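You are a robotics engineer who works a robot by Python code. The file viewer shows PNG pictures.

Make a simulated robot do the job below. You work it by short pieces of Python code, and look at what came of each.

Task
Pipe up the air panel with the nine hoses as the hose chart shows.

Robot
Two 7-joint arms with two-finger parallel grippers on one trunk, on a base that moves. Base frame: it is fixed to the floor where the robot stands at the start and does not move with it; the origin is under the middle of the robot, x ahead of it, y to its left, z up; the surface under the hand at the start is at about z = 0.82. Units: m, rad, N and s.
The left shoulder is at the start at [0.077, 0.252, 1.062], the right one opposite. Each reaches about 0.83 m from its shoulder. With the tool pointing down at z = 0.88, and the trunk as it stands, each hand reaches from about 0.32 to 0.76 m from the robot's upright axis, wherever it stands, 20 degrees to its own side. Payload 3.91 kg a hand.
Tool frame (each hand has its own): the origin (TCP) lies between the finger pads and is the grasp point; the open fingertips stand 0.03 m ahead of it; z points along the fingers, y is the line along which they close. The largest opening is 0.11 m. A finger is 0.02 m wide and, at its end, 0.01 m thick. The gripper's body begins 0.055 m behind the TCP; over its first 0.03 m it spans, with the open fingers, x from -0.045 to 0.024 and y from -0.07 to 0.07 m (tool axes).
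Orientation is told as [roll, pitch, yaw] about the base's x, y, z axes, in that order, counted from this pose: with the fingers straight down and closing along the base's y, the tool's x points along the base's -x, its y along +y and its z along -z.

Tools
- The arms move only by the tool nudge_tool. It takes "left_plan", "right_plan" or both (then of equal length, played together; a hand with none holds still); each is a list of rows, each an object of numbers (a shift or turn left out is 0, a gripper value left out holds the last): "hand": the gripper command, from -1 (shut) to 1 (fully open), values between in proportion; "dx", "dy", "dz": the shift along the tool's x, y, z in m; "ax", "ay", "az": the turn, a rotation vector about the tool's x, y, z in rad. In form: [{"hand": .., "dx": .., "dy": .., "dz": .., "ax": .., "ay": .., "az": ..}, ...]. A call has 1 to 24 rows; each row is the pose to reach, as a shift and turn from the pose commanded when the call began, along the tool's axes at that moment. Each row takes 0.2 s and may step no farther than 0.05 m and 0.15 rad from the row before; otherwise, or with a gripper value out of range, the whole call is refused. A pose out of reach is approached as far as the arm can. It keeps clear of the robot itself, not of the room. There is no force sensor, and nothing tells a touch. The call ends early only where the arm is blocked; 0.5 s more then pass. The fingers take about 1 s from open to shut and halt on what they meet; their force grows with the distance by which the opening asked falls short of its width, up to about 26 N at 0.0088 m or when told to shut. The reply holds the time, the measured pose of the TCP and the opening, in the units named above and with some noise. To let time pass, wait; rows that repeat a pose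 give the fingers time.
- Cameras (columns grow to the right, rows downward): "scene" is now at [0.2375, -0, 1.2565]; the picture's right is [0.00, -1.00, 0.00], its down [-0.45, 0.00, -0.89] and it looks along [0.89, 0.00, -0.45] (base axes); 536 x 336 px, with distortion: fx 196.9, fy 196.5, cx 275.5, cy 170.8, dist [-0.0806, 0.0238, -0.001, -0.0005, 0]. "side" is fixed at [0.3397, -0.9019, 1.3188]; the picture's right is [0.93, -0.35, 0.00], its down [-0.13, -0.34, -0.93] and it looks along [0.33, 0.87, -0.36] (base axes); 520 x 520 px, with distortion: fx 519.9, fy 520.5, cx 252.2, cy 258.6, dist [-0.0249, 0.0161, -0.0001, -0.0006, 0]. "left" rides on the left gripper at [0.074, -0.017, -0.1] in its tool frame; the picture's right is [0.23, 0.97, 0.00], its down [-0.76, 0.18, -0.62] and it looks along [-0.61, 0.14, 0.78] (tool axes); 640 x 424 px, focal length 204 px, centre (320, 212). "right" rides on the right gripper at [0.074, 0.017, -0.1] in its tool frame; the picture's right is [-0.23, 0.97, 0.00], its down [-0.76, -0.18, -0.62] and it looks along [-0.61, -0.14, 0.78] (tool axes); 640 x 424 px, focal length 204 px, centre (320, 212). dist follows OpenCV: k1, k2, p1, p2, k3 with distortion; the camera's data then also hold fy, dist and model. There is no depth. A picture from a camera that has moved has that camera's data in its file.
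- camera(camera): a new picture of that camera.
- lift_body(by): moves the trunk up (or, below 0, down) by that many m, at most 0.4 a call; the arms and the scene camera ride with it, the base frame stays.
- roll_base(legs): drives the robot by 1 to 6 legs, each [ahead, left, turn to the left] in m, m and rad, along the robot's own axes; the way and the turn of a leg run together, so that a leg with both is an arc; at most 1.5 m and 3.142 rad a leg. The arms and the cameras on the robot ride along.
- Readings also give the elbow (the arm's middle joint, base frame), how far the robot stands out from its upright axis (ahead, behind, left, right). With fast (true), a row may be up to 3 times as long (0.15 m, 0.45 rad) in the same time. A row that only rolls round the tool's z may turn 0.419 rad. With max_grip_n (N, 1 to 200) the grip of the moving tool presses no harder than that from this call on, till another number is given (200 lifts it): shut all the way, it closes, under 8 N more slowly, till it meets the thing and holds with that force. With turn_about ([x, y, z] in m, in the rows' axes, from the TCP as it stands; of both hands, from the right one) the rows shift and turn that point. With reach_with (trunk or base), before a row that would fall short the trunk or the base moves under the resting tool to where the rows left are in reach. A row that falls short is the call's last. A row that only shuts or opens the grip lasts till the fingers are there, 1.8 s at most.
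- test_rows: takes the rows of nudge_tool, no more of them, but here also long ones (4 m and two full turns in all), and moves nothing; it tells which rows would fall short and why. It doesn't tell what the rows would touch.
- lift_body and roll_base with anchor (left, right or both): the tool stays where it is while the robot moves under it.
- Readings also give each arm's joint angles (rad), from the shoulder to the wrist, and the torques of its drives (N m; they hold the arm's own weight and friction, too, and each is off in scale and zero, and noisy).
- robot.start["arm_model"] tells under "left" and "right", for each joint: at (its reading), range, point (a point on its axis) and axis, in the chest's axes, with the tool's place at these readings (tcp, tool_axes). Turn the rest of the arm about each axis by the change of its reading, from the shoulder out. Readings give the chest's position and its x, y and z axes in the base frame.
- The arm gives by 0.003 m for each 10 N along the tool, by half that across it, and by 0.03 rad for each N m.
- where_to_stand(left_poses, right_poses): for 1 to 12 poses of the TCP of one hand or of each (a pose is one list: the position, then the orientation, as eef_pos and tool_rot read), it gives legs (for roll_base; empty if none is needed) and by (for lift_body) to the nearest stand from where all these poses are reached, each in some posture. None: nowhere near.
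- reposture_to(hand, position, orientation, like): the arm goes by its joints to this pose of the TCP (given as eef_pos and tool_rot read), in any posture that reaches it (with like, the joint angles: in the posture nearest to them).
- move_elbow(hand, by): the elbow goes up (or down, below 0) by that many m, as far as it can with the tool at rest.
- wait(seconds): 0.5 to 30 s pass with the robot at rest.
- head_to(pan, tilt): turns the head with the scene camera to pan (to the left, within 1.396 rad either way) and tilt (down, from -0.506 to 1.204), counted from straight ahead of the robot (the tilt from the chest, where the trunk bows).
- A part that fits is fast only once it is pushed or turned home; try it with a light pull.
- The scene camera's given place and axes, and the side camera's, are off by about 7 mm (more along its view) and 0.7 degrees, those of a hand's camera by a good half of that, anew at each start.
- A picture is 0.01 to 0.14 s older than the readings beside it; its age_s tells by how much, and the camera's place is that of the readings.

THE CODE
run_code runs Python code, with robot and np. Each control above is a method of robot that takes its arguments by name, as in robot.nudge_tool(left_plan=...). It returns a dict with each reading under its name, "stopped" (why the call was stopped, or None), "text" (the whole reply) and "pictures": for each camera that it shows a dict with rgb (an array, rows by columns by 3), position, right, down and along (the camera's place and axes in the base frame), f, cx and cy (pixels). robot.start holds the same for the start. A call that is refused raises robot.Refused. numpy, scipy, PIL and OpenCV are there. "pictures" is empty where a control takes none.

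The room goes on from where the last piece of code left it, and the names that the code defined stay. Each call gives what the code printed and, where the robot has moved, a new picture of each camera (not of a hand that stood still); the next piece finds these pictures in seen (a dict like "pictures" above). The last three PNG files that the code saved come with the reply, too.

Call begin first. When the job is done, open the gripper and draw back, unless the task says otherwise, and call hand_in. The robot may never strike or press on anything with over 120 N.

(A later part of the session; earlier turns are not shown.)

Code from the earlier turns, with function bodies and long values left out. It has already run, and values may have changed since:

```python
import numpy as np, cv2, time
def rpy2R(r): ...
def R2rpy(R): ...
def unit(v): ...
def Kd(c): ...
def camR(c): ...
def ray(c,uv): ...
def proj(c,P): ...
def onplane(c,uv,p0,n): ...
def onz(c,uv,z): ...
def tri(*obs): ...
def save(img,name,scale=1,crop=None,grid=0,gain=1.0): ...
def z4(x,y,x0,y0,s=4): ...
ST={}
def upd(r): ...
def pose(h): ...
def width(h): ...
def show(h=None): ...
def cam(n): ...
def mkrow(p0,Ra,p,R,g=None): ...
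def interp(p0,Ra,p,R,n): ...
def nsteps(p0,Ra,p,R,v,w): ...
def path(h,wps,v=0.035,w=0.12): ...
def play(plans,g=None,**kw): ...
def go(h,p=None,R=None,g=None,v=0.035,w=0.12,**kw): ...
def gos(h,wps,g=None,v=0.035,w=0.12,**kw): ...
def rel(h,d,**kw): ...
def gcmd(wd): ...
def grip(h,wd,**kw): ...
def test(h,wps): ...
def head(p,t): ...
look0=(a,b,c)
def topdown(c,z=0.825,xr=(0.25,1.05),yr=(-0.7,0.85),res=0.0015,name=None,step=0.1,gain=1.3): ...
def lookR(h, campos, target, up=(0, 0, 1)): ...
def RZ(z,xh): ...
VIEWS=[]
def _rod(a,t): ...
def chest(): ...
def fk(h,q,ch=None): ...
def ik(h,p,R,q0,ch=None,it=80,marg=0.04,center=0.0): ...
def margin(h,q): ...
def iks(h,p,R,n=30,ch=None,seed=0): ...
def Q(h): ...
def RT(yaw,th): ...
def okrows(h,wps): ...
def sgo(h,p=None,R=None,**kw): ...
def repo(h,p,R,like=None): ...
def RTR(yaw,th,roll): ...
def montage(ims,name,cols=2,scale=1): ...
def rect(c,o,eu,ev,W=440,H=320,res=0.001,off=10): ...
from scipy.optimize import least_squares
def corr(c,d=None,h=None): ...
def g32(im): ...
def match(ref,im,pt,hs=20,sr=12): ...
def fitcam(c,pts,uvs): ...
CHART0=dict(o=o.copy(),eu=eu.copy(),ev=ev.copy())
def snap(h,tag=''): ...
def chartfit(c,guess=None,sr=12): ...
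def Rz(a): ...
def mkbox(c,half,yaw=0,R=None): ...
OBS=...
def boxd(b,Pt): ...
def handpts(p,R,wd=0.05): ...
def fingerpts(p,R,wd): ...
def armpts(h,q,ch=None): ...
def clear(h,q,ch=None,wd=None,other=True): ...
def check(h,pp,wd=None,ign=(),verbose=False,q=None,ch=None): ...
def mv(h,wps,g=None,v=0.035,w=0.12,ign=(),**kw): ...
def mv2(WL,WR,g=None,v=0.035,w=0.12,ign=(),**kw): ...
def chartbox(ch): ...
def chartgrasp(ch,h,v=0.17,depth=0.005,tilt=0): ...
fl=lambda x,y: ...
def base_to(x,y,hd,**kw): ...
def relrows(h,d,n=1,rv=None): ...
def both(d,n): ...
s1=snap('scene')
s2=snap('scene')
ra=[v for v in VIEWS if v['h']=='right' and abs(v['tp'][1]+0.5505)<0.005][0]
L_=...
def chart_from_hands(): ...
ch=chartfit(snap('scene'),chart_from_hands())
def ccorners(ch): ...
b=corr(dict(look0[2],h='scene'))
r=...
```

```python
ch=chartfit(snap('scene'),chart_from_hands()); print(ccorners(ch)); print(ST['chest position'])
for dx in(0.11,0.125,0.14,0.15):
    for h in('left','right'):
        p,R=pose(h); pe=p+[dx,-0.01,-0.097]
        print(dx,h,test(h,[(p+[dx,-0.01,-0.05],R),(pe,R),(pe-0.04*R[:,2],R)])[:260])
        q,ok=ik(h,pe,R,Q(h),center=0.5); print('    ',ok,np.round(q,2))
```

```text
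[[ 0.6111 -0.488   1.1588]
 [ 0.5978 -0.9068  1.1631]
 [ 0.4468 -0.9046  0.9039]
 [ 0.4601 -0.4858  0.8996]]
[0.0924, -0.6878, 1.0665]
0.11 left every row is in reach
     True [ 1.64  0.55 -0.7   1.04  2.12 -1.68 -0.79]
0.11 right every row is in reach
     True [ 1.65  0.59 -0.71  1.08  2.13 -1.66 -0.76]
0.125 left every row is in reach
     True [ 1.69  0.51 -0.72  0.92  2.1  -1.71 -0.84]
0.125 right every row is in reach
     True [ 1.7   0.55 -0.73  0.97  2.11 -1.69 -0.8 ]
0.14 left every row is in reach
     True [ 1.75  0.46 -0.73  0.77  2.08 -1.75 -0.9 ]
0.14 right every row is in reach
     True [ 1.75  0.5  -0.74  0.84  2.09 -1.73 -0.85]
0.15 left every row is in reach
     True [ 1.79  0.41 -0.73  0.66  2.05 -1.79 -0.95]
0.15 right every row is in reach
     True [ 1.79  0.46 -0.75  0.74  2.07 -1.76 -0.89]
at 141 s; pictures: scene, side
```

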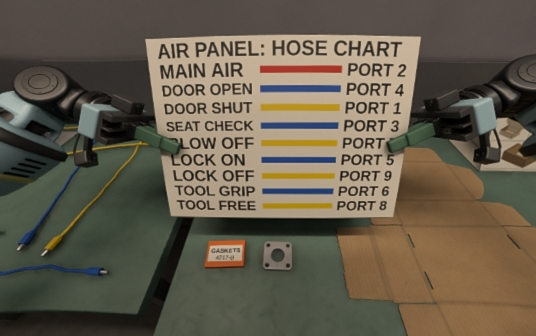

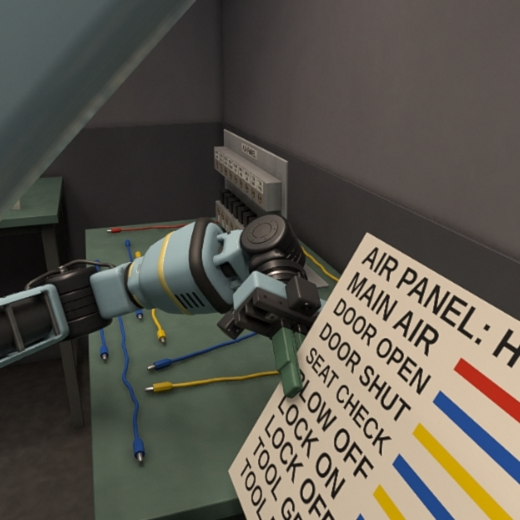

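```python
both([0.145,-0.005,-0.03],10); both([0,0,-0.05],5); show()
s1=snap('scene'); ch=chartfit(s1,chart_from_hands()); print(ccorners(ch))
topdown(s1,z=0.80,xr=(0.25,0.95),yr=(-1.1,-0.3),res=0.001,name='a.png')
print(ST['left_joint torques'],ST['right_joint torques'])
```

```text
left [0.6774, -0.5001, 0.9391] [-0.963, -0.911, -0.765] w 0.0028 q [1.848, 0.501, -0.951, 0.74, 2.271, -1.709, -0.934] elbow [0.4151, -0.3073, 0.9844]
right [0.665, -0.9056, 0.9448] [0.924, -0.887, 0.731] w 0.0027 q [1.934, 0.555, -1.189, 0.792, 2.438, -1.628, -0.946] elbow [0.391, -1.1012, 1.0043]
[[ 0.7554 -0.4917  1.0782]
 [ 0.7434 -0.9105  1.0832]
 [ 0.5922 -0.9093  0.8241]
 [ 0.6043 -0.4905  0.8191]]
[21.33, 2.28, 5.78, 3.22, 1.18, -0.1, 0.14] [22.41, 1.52, 6.81, 3.01, 1.16, 0.35, -0.12]
at 144 s; pictures: scene, right, left, side, a.png
```

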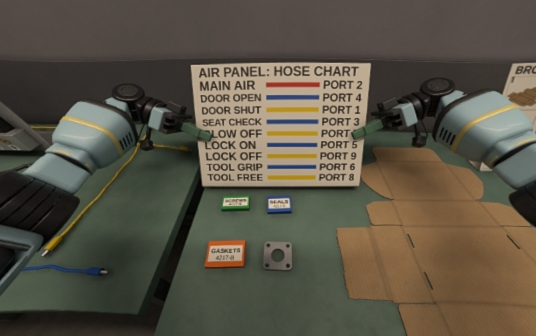

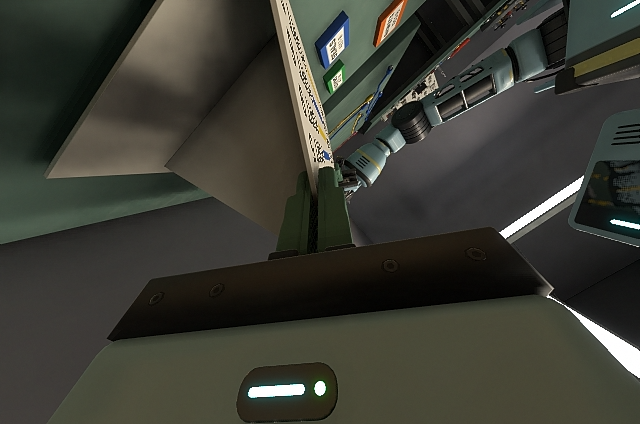

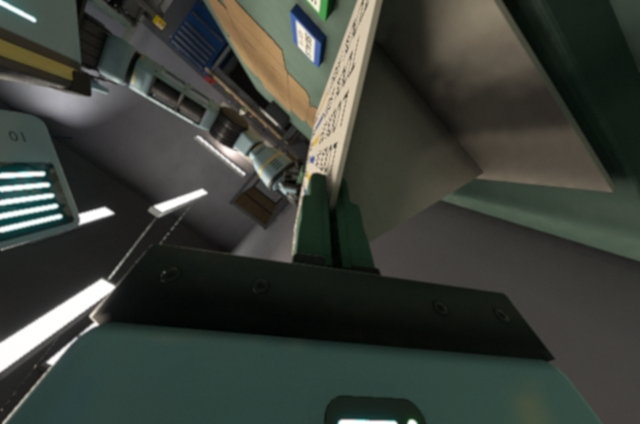

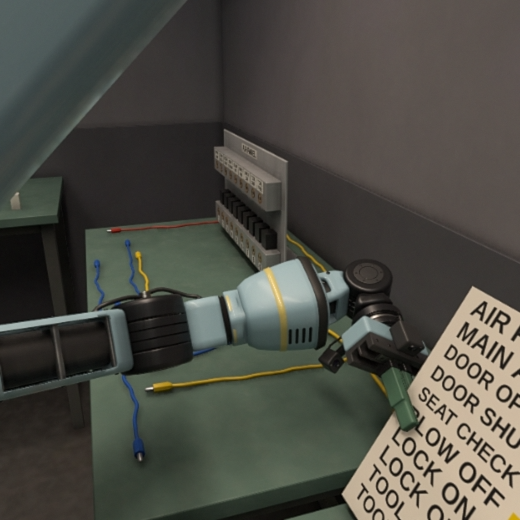

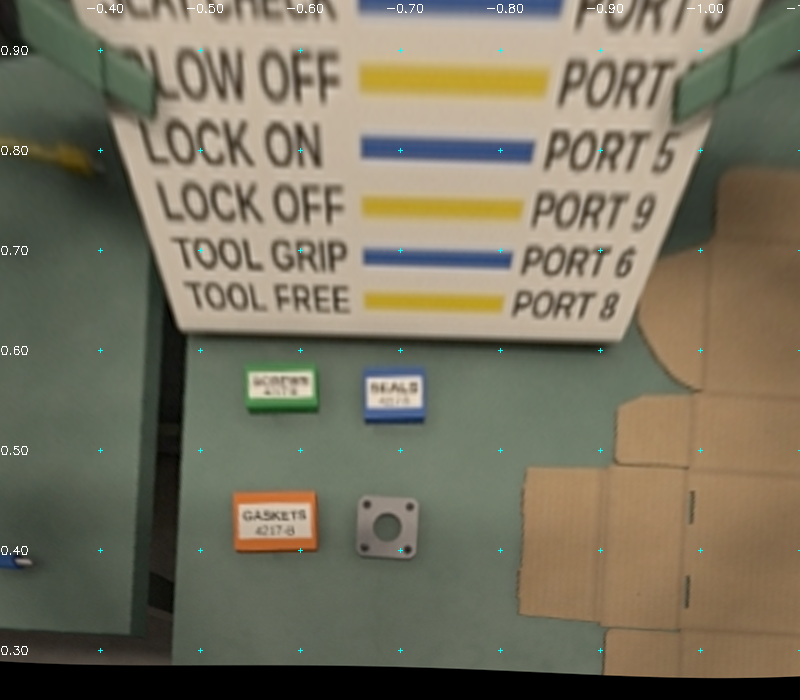

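```python
upd(robot.nudge_tool(left_plan=relrows('left',[0,0,-0.004],2),right_plan=relrows('right',[0,0,-0.0076],2)))
prev=None
for i in range(7):
    ch=chartfit(snap('scene'),chart_from_hands()); cc=ccorners(ch); z=ch['mid'][2]
    print(i,cc[2:,2],cc[:2,0],round(z,4),pose('left')[0][2],pose('right')[0][2],ST['left_joint torques'][:4],ST['right_joint torques'][:4])
    if prev is not None and prev-z<0.0015: break
    prev=z; both([0,0,-0.003],1)
```

```text
0 [0.8173 0.8149] [0.7556 0.7428] 0.9466 0.9356 0.9391 [22.19, 1.9, 6.27, 2.75] [21.18, 2.33, 6.55, 2.53]
1 [0.8144 0.8123] [0.7562 0.7433] 0.9437 0.933 0.936 [22.09, 2.19, 6.61, 3.43] [21.39, 1.4, 5.64, 2.56]
2 [0.8117 0.8107] [0.7564 0.7432] 0.9416 0.9312 0.9331 [21.97, 2.16, 6.56, 3.42] [21.44, 1.11, 5.4, 2.13]
3 [0.8079 0.8063] [0.7559 0.7429] 0.9378 0.9275 0.9306 [21.94, 2.17, 6.54, 3.43] [19.65, 2.05, 5.25, 2.58]
4 [0.8073 0.8056] [0.7548 0.7418] 0.9373 0.9278 0.9306 [17.37, 2.22, 4.19, 2.56] [17.53, 1.96, 3.76, 2.45]
at 148 s; pictures: scene, right, left, side
```

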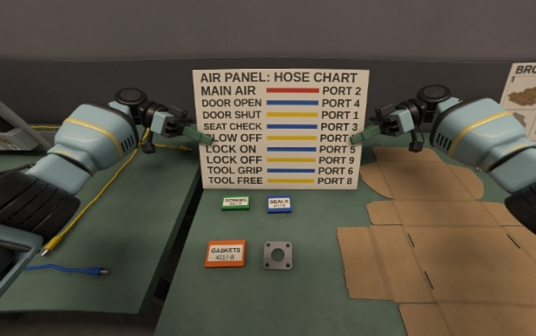

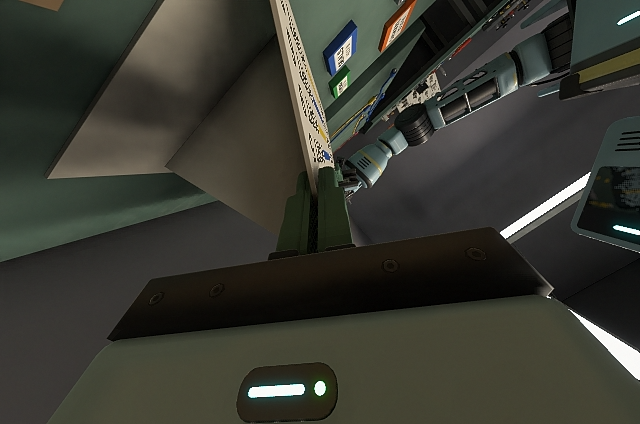

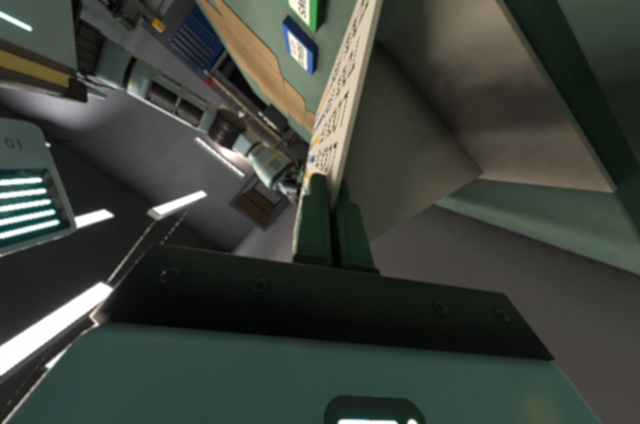

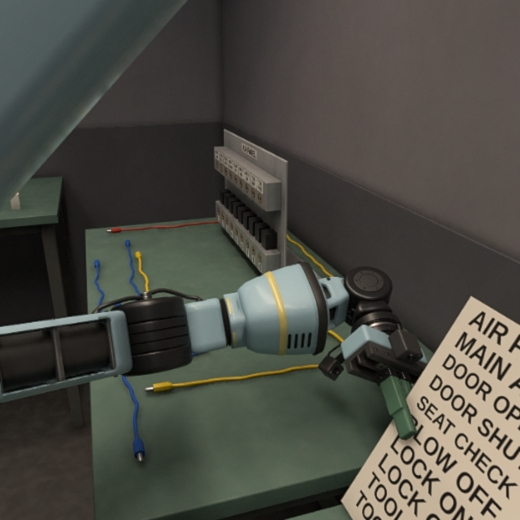

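```python
both([0,0,0.002],1)
upd(robot.nudge_tool(left_plan=[{'hand':gcmd(0.035)}],right_plan=[{'hand':gcmd(0.035)}]))
PARK=chartfit(snap('scene'),chart_from_hands()); print(ccorners(PARK))
OBS['chart']=chartbox(PARK)
(pl,Rl),(pr,Rr)=pose('left'),pose('right')
a=pl-0.055*Rl[:,2]; b=pr-0.055*Rr[:,2]
mv2([(a,Rl),(a+[-0.14,0,0.06],Rl)],[(b,Rr),(b+[-0.14,0,0.06],Rr)],v=0.025)
show()
PARK=chartfit(snap('scene'),PARK); print(ccorners(PARK))
```

```text
[[ 0.755  -0.4925  1.0658]
 [ 0.7422 -0.9113  1.0676]
 [ 0.5925 -0.9079  0.8077]
 [ 0.6053 -0.4891  0.8058]]
left [0.5509, -0.4499, 1.005] [-0.951, -0.908, -0.771] w 0.035 q [1.696, 0.976, -0.853, 1.522, 2.464, -1.522, -0.644] elbow [0.3196, -0.179, 0.9886]
right [0.5343, -0.9541, 1.0126] [0.923, -0.89, 0.729] w 0.0349 q [1.876, 1.045, -1.105, 1.532, 2.567, -1.461, -0.705] elbow [0.2834, -1.22, 1.0171]
[[ 0.7555 -0.4924  1.0652]
 [ 0.7431 -0.9112  1.0669]
 [ 0.5932 -0.9078  0.807 ]
 [ 0.6057 -0.4889  0.8054]]
at 152 s; pictures: scene, right, left, side
```

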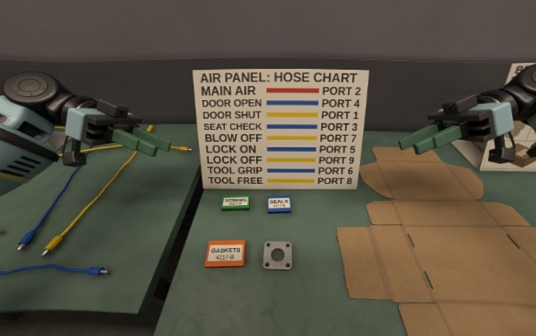

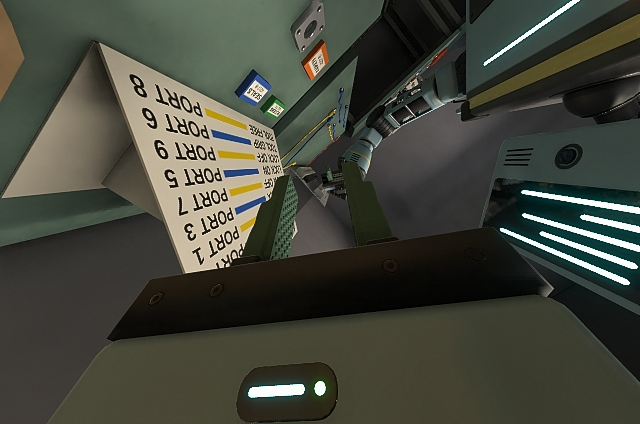

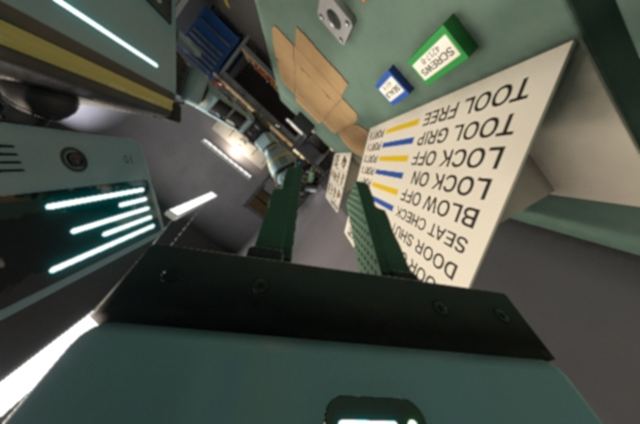

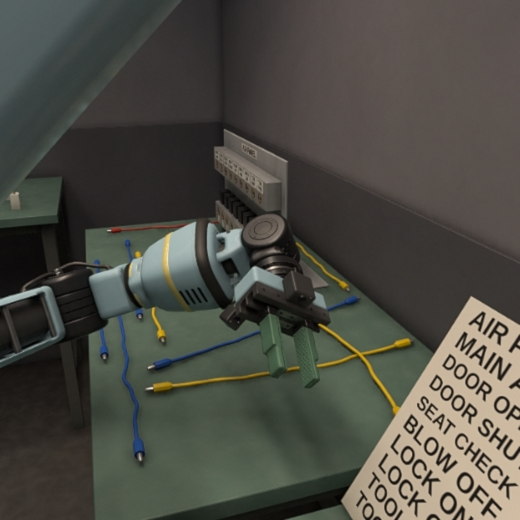

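```python
base_to(-0.07,-0.687,-0.028)
def B(p):
    bx,by,bh=ST['robot x, y, heading']; return np.array([bx,by,0])+Rz(bh)@np.array(p,float)
mv2((B([0.50,0.30,1.04]),RT(-30,40)),(B([0.50,-0.30,1.04]),RT(30,40)))
base_to(-0.05,0.10,-0.05); base_to(0.07,0.20,-0.05)
head(0.15,0.6); s1=snap('scene'); save(s1,'a.png',5,(160,70,400,260),gain=1.2); show()
```

```text
base [-0.07, -0.6865, -0.029] None head pan, tilt: [0.0, 0.801]
base [-0.0432, 0.1085, -0.061] None head pan, tilt: [0.0, 0.801]
base [0.0676, 0.1968, -0.055] None head pan, tilt: [0.0, 0.801]
left [0.5839, 0.4657, 1.0408] [0.005, -0.699, -0.558] w 0.035 q [1.936, 1.262, -0.911, 2.169, 1.51, -1.351, 0.41] elbow [0.3045, 0.746, 1.0539]
right [0.5475, -0.1311, 1.0403] [-0.001, -0.701, 0.495] w 0.0349 q [2.131, 1.316, -1.147, 2.154, 1.592, -1.253, 0.321] elbow [0.219, -0.3801, 1.0732]
at 166 s; pictures: scene, right, left, side, a.png
```

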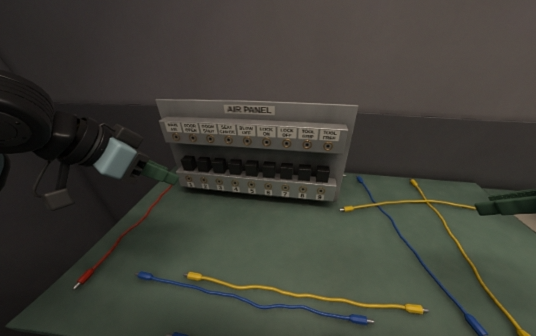

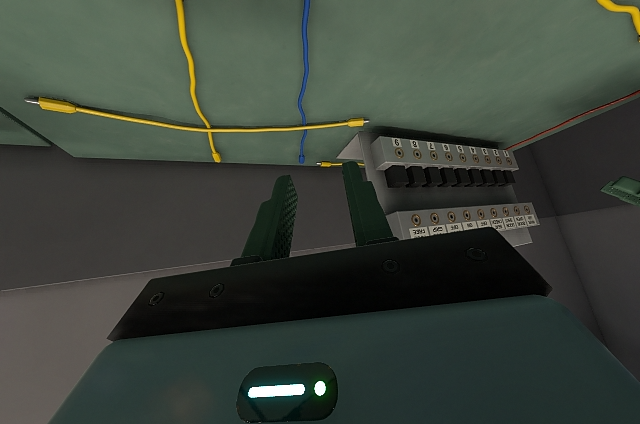

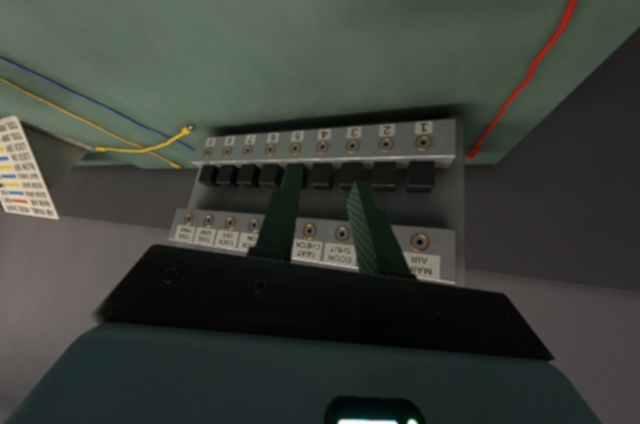

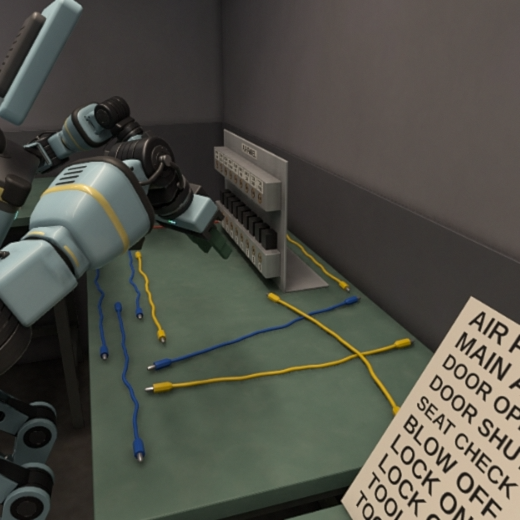

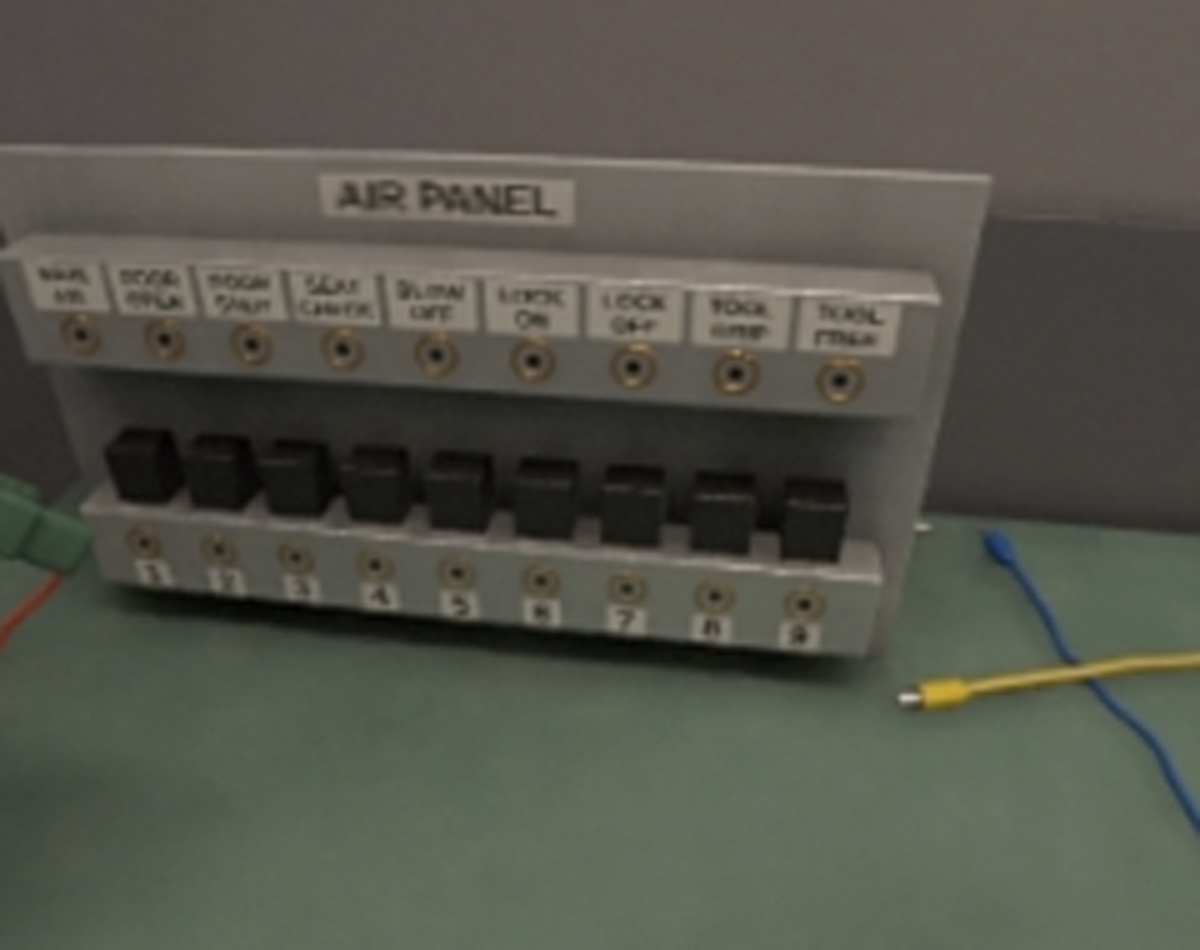

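```python
pv=[s1]
mv('left',([0.58,0.56,1.04],RT(-30,40)),g=1)
for p,R in [([0.62,0.10,1.0],RT(25,50)),([0.67,0.17,0.93],RT(0,35)),([0.68,0.2,1.04],RT(0,40)),([0.66,0.3,0.96],RTR(10,45,15)),([0.68,0.10,0.94],RT(50,45))]:
    try: mv('right',(p,R),g=1)
    except RuntimeError as e: print(e); continue
    robot.wait(seconds=0.5); pv.append(snap('right','panel')); print(Q('right'))
mv('right',([0.56,-0.05,1.04],RT(20,40)))
for p,R in [([0.62,0.48,1.0],RT(-25,50)),([0.67,0.42,0.93],RT(0,35)),([0.68,0.38,1.04],RT(0,40)),([0.66,0.28,0.96],RTR(-10,45,-15)),([0.69,0.5,0.94],RT(-50,45))]:
    try: mv('left',(p,R),g=1)
    except RuntimeError as e: print(e); continue
    robot.wait(seconds=0.5); pv.append(snap('left','panel')); print(Q('left'))
mv('left',([0.58,0.56,1.04],RT(-30,40)),g=1)
montage([v['rgb'][:280][::-1,::-1] for v in pv[1:]],'a.png')
save(pv[2]['rgb'][::-1,::-1],'b.png',5,(200,160,440,330))
save(pv[5]['rgb'][::-1,::-1],'c.png',5,(200,160,440,330))
```

```text
[ 2.082  0.648 -1.307  2.093  0.937 -1.274  0.977]
[ 2.056  0.208 -1.407  1.611  0.911 -1.569  1.295]
[ 2.246  0.103 -1.326  1.473  0.99  -1.616  1.22 ]
[ 2.08  -0.086 -1.415  1.433  0.744 -1.478  1.518]
TOO NEAR right {'fing-blocks': 0.002}
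move not made
[ 1.738  1.335 -0.929  2.197  1.246 -1.051  0.52 ]
[ 1.84   0.873 -1.119  1.974  0.946 -1.555  1.035]
[ 2.042  0.737 -1.054  1.908  0.998 -1.712  1.033]
[ 1.874  0.583 -1.161  2.007  0.744 -1.585  1.374]
[ 1.724  1.154 -1.014  1.684  1.719 -1.026 -0.396]
at 189 s; pictures: scene, right, left, side, a.png, b.png, c.png
```

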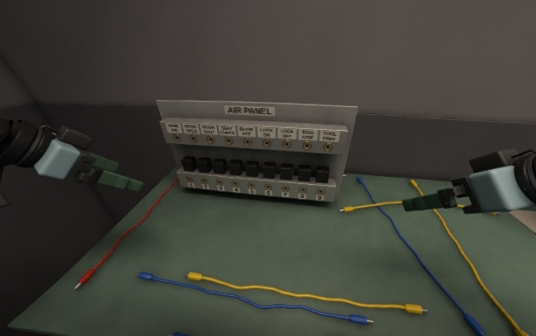

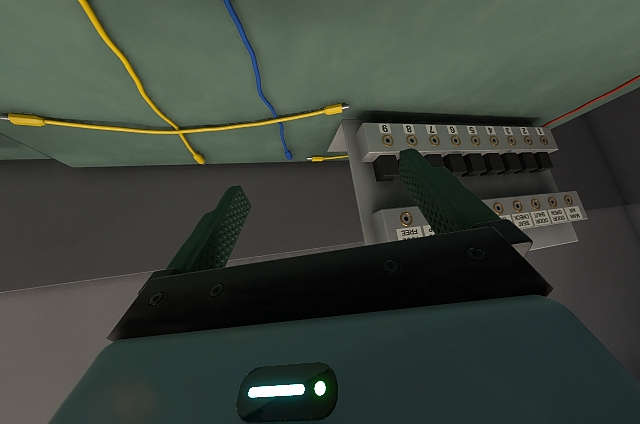

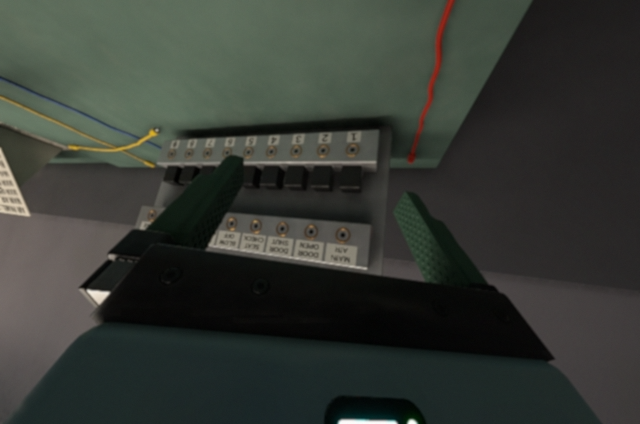

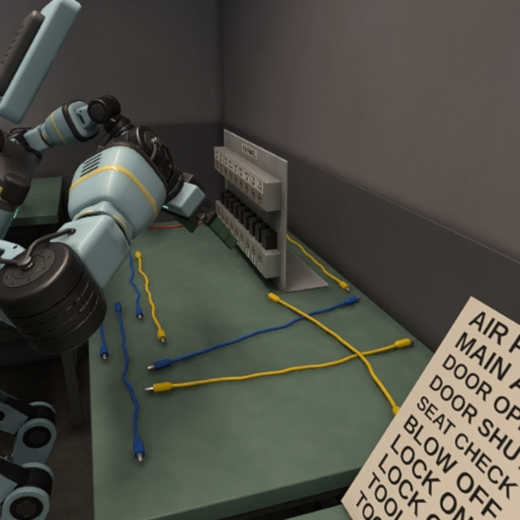

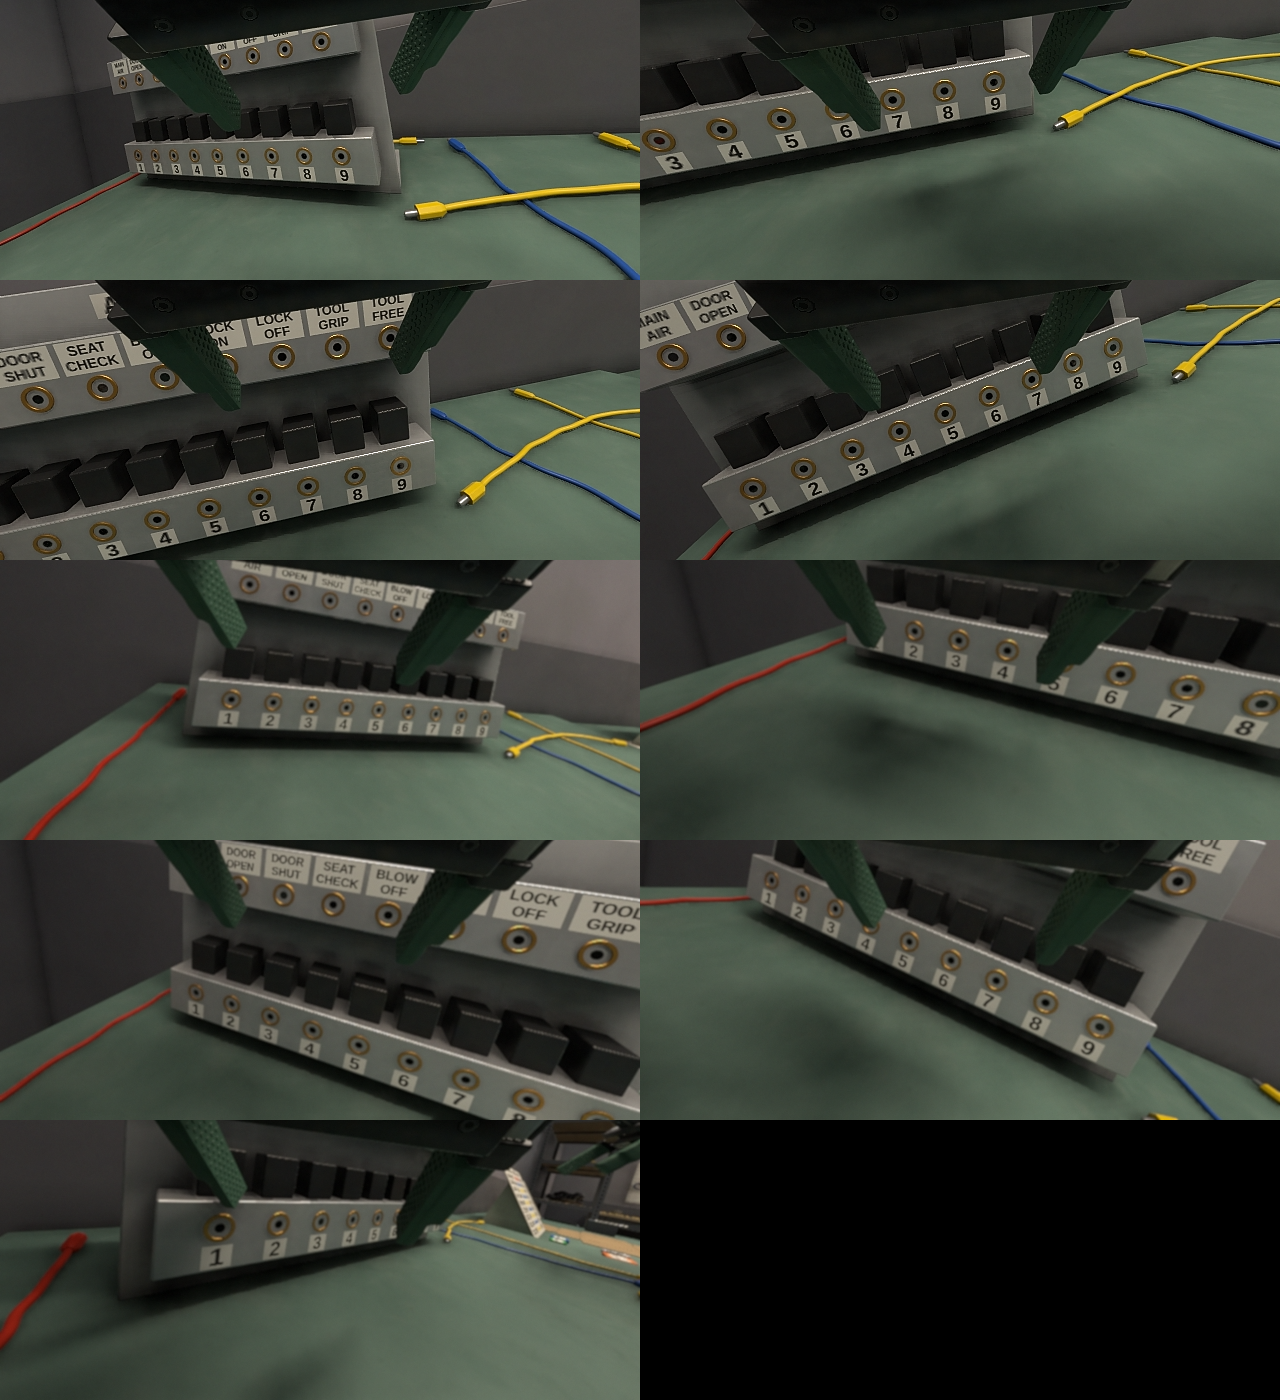

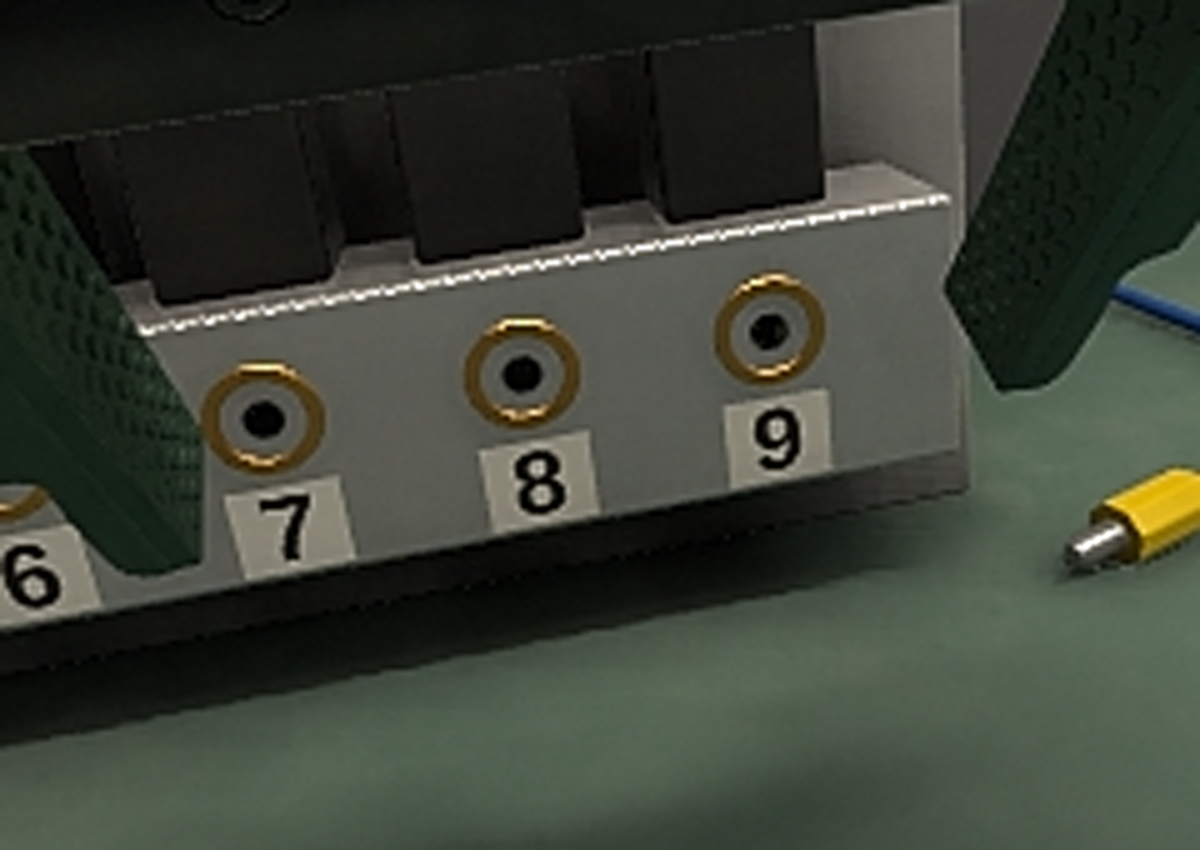

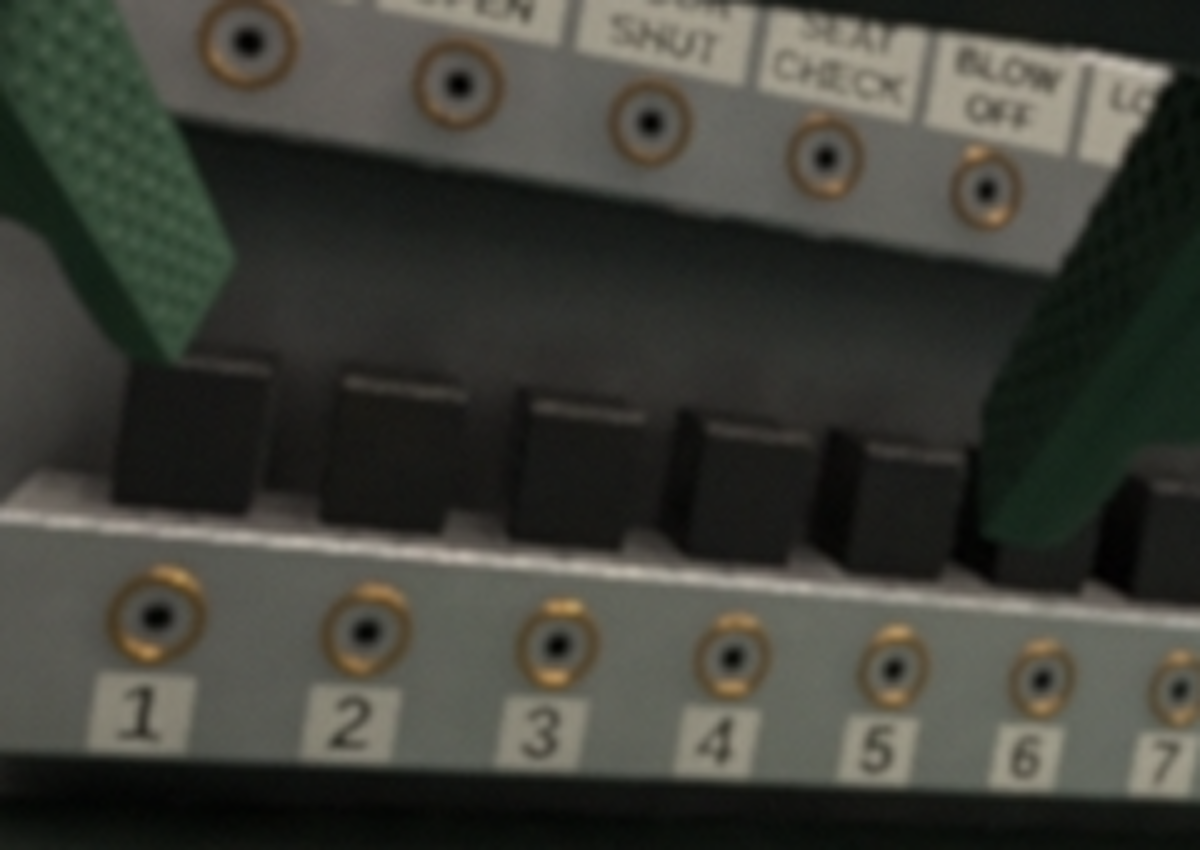

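```python
def mf(k,x,y): return (pv[k+1],(639-(x-640*(k%2)),423-(y-280*(k//2)-0)-0) if False else (639-(x-640*(k%2)),279-(y-280*(k//2))))
L9=tri(mf(0,341,156),mf(1,994,82),mf(2,401,466),mf(3,1113,347),mf(7,1099,1027)); L1=tri(mf(3,753,489),mf(4,231,699),mf(6,196,992),mf(8,219,1227))
U9=tri(mf(0,321,41),mf(2,390,337),mf(7,1178,882)); U1=tri(mf(3,673,356),mf(4,249,585))
print(L9,L1,U9,U1,sep='\n')
def ports(x):
    # x: centre of lower row (3), yaw, pitch, upper offset (depth, side, up)
    n=np.array([np.cos(x[3]),np.sin(x[3]),0]); t=np.array([np.sin(x[3]),-np.cos(x[3]),0]); k=np.arange(9)[:,None]-4
    Lo=x[:3]+k*x[4]*t; return np.r_[Lo,Lo+x[5]*n+x[6]*t+[0,0,x[7]]]
d=L9[0]-L1[0]; PX=np.r_[(L9[0]+L1[0])/2,np.arctan2(d[0],-d[1]),np.linalg.norm(d)/8,0,0,U9[0][2]-L9[0][2]]; print(PX)
_g=np.arange(-36,37)*0.00033; _r=np.hypot(*np.meshgrid(_g,_g))
def facepatch(c,Pc,yaw,half=60,res=0.00033):
    t=np.array([np.sin(yaw),-np.cos(yaw),0]); g=np.arange(-half,half+1)*res; U,V=np.meshgrid(g,g)
    uv=proj(c,Pc+U.reshape(-1,1)*t+V.reshape(-1,1)*np.array([0,0,-1.])).astype(np.float32).reshape(len(g),len(g),2)
    return cv2.remap(c['rgb'],uv[...,0],uv[...,1],cv2.INTER_CUBIC),t
_T=cv2.GaussianBlur((_r>0.0035).astype(np.float32),(0,0),2)[16:-16,16:-16]
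def findport(c,Pc,yaw,sr=18,thr=0.8):
    uv=proj(c,Pc); H,W=c['rgb'].shape[:2]
    if not(8<uv[0]<W-8 and 8<uv[1]<H-8) or (Pc-c['position'])@c['along']<0.02: return None
    im,t=facepatch(c,Pc,yaw,half=20+sr); G=im[...,2].astype(np.float32)*.5+im[...,1]*.5
    M=cv2.matchTemplate(G.astype(np.float32),_T,cv2.TM_CCOEFF_NORMED); j,i=np.unravel_index(M.argmax(),M.shape)
    if M.max()<thr or i in(0,2*sr) or j in(0,2*sr): return None
    dx=(M[j,i-1]-M[j,i+1])/(2*(M[j,i-1]-2*M[j,i]+M[j,i+1])); dy=(M[j-1,i]-M[j+1,i])/(2*(M[j-1,i]-2*M[j,i]+M[j+1,i]))
    return proj(c,Pc+(i-sr+dx)*.00033*t+(j-sr+dy)*.00033*np.array([0,0,-1.]))
def detports(c,x,**kw):
    o={}
    for k,Pc in enumerate(ports(x)):
        u=findport(c,Pc,x[3],**kw)
        if u is not None: o[k]=u
    return o
D=[detports(c,PX) for c in pv]; print([len(d) for d in D])
def res2(x,full=False):
    Pp=ports(x[:8]); r=[]; pr=[]
    for k,(c,d) in enumerate(zip(pv,D)):
        dd=x[8+6*k:14+6*k]; r.append((proj(corr(c,dd),Pp[list(d)])-np.array(list(d.values()))).ravel()/0.1); pr.append(np.r_[dd[:3]/0.0008,dd[3:]/0.003])
    return r if full else np.concatenate(r+pr)
s=least_squares(res2,np.r_[PX,np.zeros(6*len(pv))],loss='soft_l1',x_scale=0.001); PX=s.x[:8]; print(PX)
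for k,r in enumerate(res2(s.x,True)): print(pv[k]['h'],np.sqrt(np.mean(r**2)).round(2)*0.1,s.x[8+6*k:14+6*k])
print(ports(PX))
```

```text
(array([0.7364, 0.1263, 0.8897]), array([0.0006, 0.0007, 0.0005, 0.0004, 0.0007]))
(array([0.7591, 0.5252, 0.8897]), array([0.0013, 0.0002, 0.0003, 0.0009]))
(array([0.7357, 0.1263, 1.0297]), array([0.0003, 0.    , 0.0002]))
(array([0.7576, 0.525 , 1.029 ]), array([0.0004, 0.0004]))
[ 0.7478  0.3258  0.8897 -0.057   0.05    0.      0.      0.14  ]
[18, 15, 6, 13, 11, 15, 6, 13, 9, 5]
[ 0.7476  0.3255  0.8902 -0.053   0.0498 -0.0005 -0.0001  0.1396]
scene 0.053000000000000005 [ 0.0004  0.0005 -0.0001 -0.0003  0.001  -0.0008]
right 0.047 [-0.0002  0.0007  0.0003  0.0029 -0.0001  0.0001]
right 0.03 [-0.0001  0.0009 -0.0003 -0.0018 -0.     -0.    ]
right 0.071 [ 0.0007  0.0015  0.0005  0.0045 -0.0013 -0.0009]
right 0.042 [-0.0005  0.0019  0.0006  0.0041  0.0018 -0.0003]
left 0.048 [ 0.0002 -0.0001  0.0002 -0.0005 -0.0013 -0.0005]
left 0.017 [ 0.0014 -0.0002 -0.0019  0.0023 -0.0012 -0.0019]
left 0.038000000000000006 [ 0.001  -0.0012 -0.0004 -0.0029 -0.0035 -0.0021]
left 0.032 [ 0.0013 -0.0009  0.0004 -0.0013 -0.0032 -0.0028]
left 0.03900000000000001 [-0.0003 -0.0003  0.0003 -0.0009 -0.0011 -0.0028]
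[[0.7582 0.5246 0.8902]
 [0.7555 0.4748 0.8902]
 [0.7529 0.4251 0.8902]
 [0.7503 0.3753 0.8902]
 [0.7476 0.3255 0.8902]
 [0.745  0.2758 0.8902]
 [0.7423 0.226  0.8902]
 [0.7397 0.1763 0.8902]
 [0.737  0.1265 0.8902]
 [0.7577 0.5247 1.0298]
 [0.7551 0.4749 1.0298]
 [0.7524 0.4251 1.0298]
 [0.7498 0.3754 1.0298]
 [0.7471 0.3256 1.0298]
 [0.7445 0.2759 1.0298]
 [0.7419 0.2261 1.0298]
 [0.7392 0.1763 1.0298]
 [0.7366 0.1266 1.0298]]
at 189 s; pictures: none, as the robot has not moved
```

```python
PN=np.array([np.cos(PX[3]),np.sin(PX[3]),0]); PT=np.array([np.sin(PX[3]),-np.cos(PX[3]),0]); PYAW=np.degrees(PX[3]); PORT=ports(PX)
c0=PX[:3]
OBS['blocks']=mkbox(c0+0.025*PN+[0,0,0.075],[0.025,0.235,0.115],PX[3]); OBS['panel']=mkbox(c0+0.05*PN+[0,0,0.085],[0.008,0.245,0.155],PX[3])
plv=[]
for p,R in [([0.50,-0.05,0.90],RT(0,0)),([0.485,-0.055,0.885],RT(0,25)),([0.50,-0.06,0.89],RT(-60,15))]:
    mv('right',(p,R),g=1); robot.wait(seconds=0.5); plv.append(snap('right','plug')); print(Q('right'))
ims=[topdown(v,z=0.828,xr=(0.44,0.53),yr=(-0.09,0.03),res=0.0002,step=0.01) for v in plv]
montage(ims,'a.png')
ims=[]
for v in plv:
    u=proj(v,[0.485,-0.035,0.828]); ims.append(save(v,None,5,(u[0]-60,u[1]-45,u[0]+60,u[1]+45),grid=10))
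montage(ims,'b.png')
```

```text
[ 2.019  0.897 -1.339  2.105  1.587 -1.735  1.143]
[ 1.95   1.065 -1.388  2.452  1.101 -1.536  1.309]
[ 2.063  0.852 -1.457  2.19   1.381 -1.822  2.299]
at 196 s; pictures: scene, right, side, a.png, b.png
```

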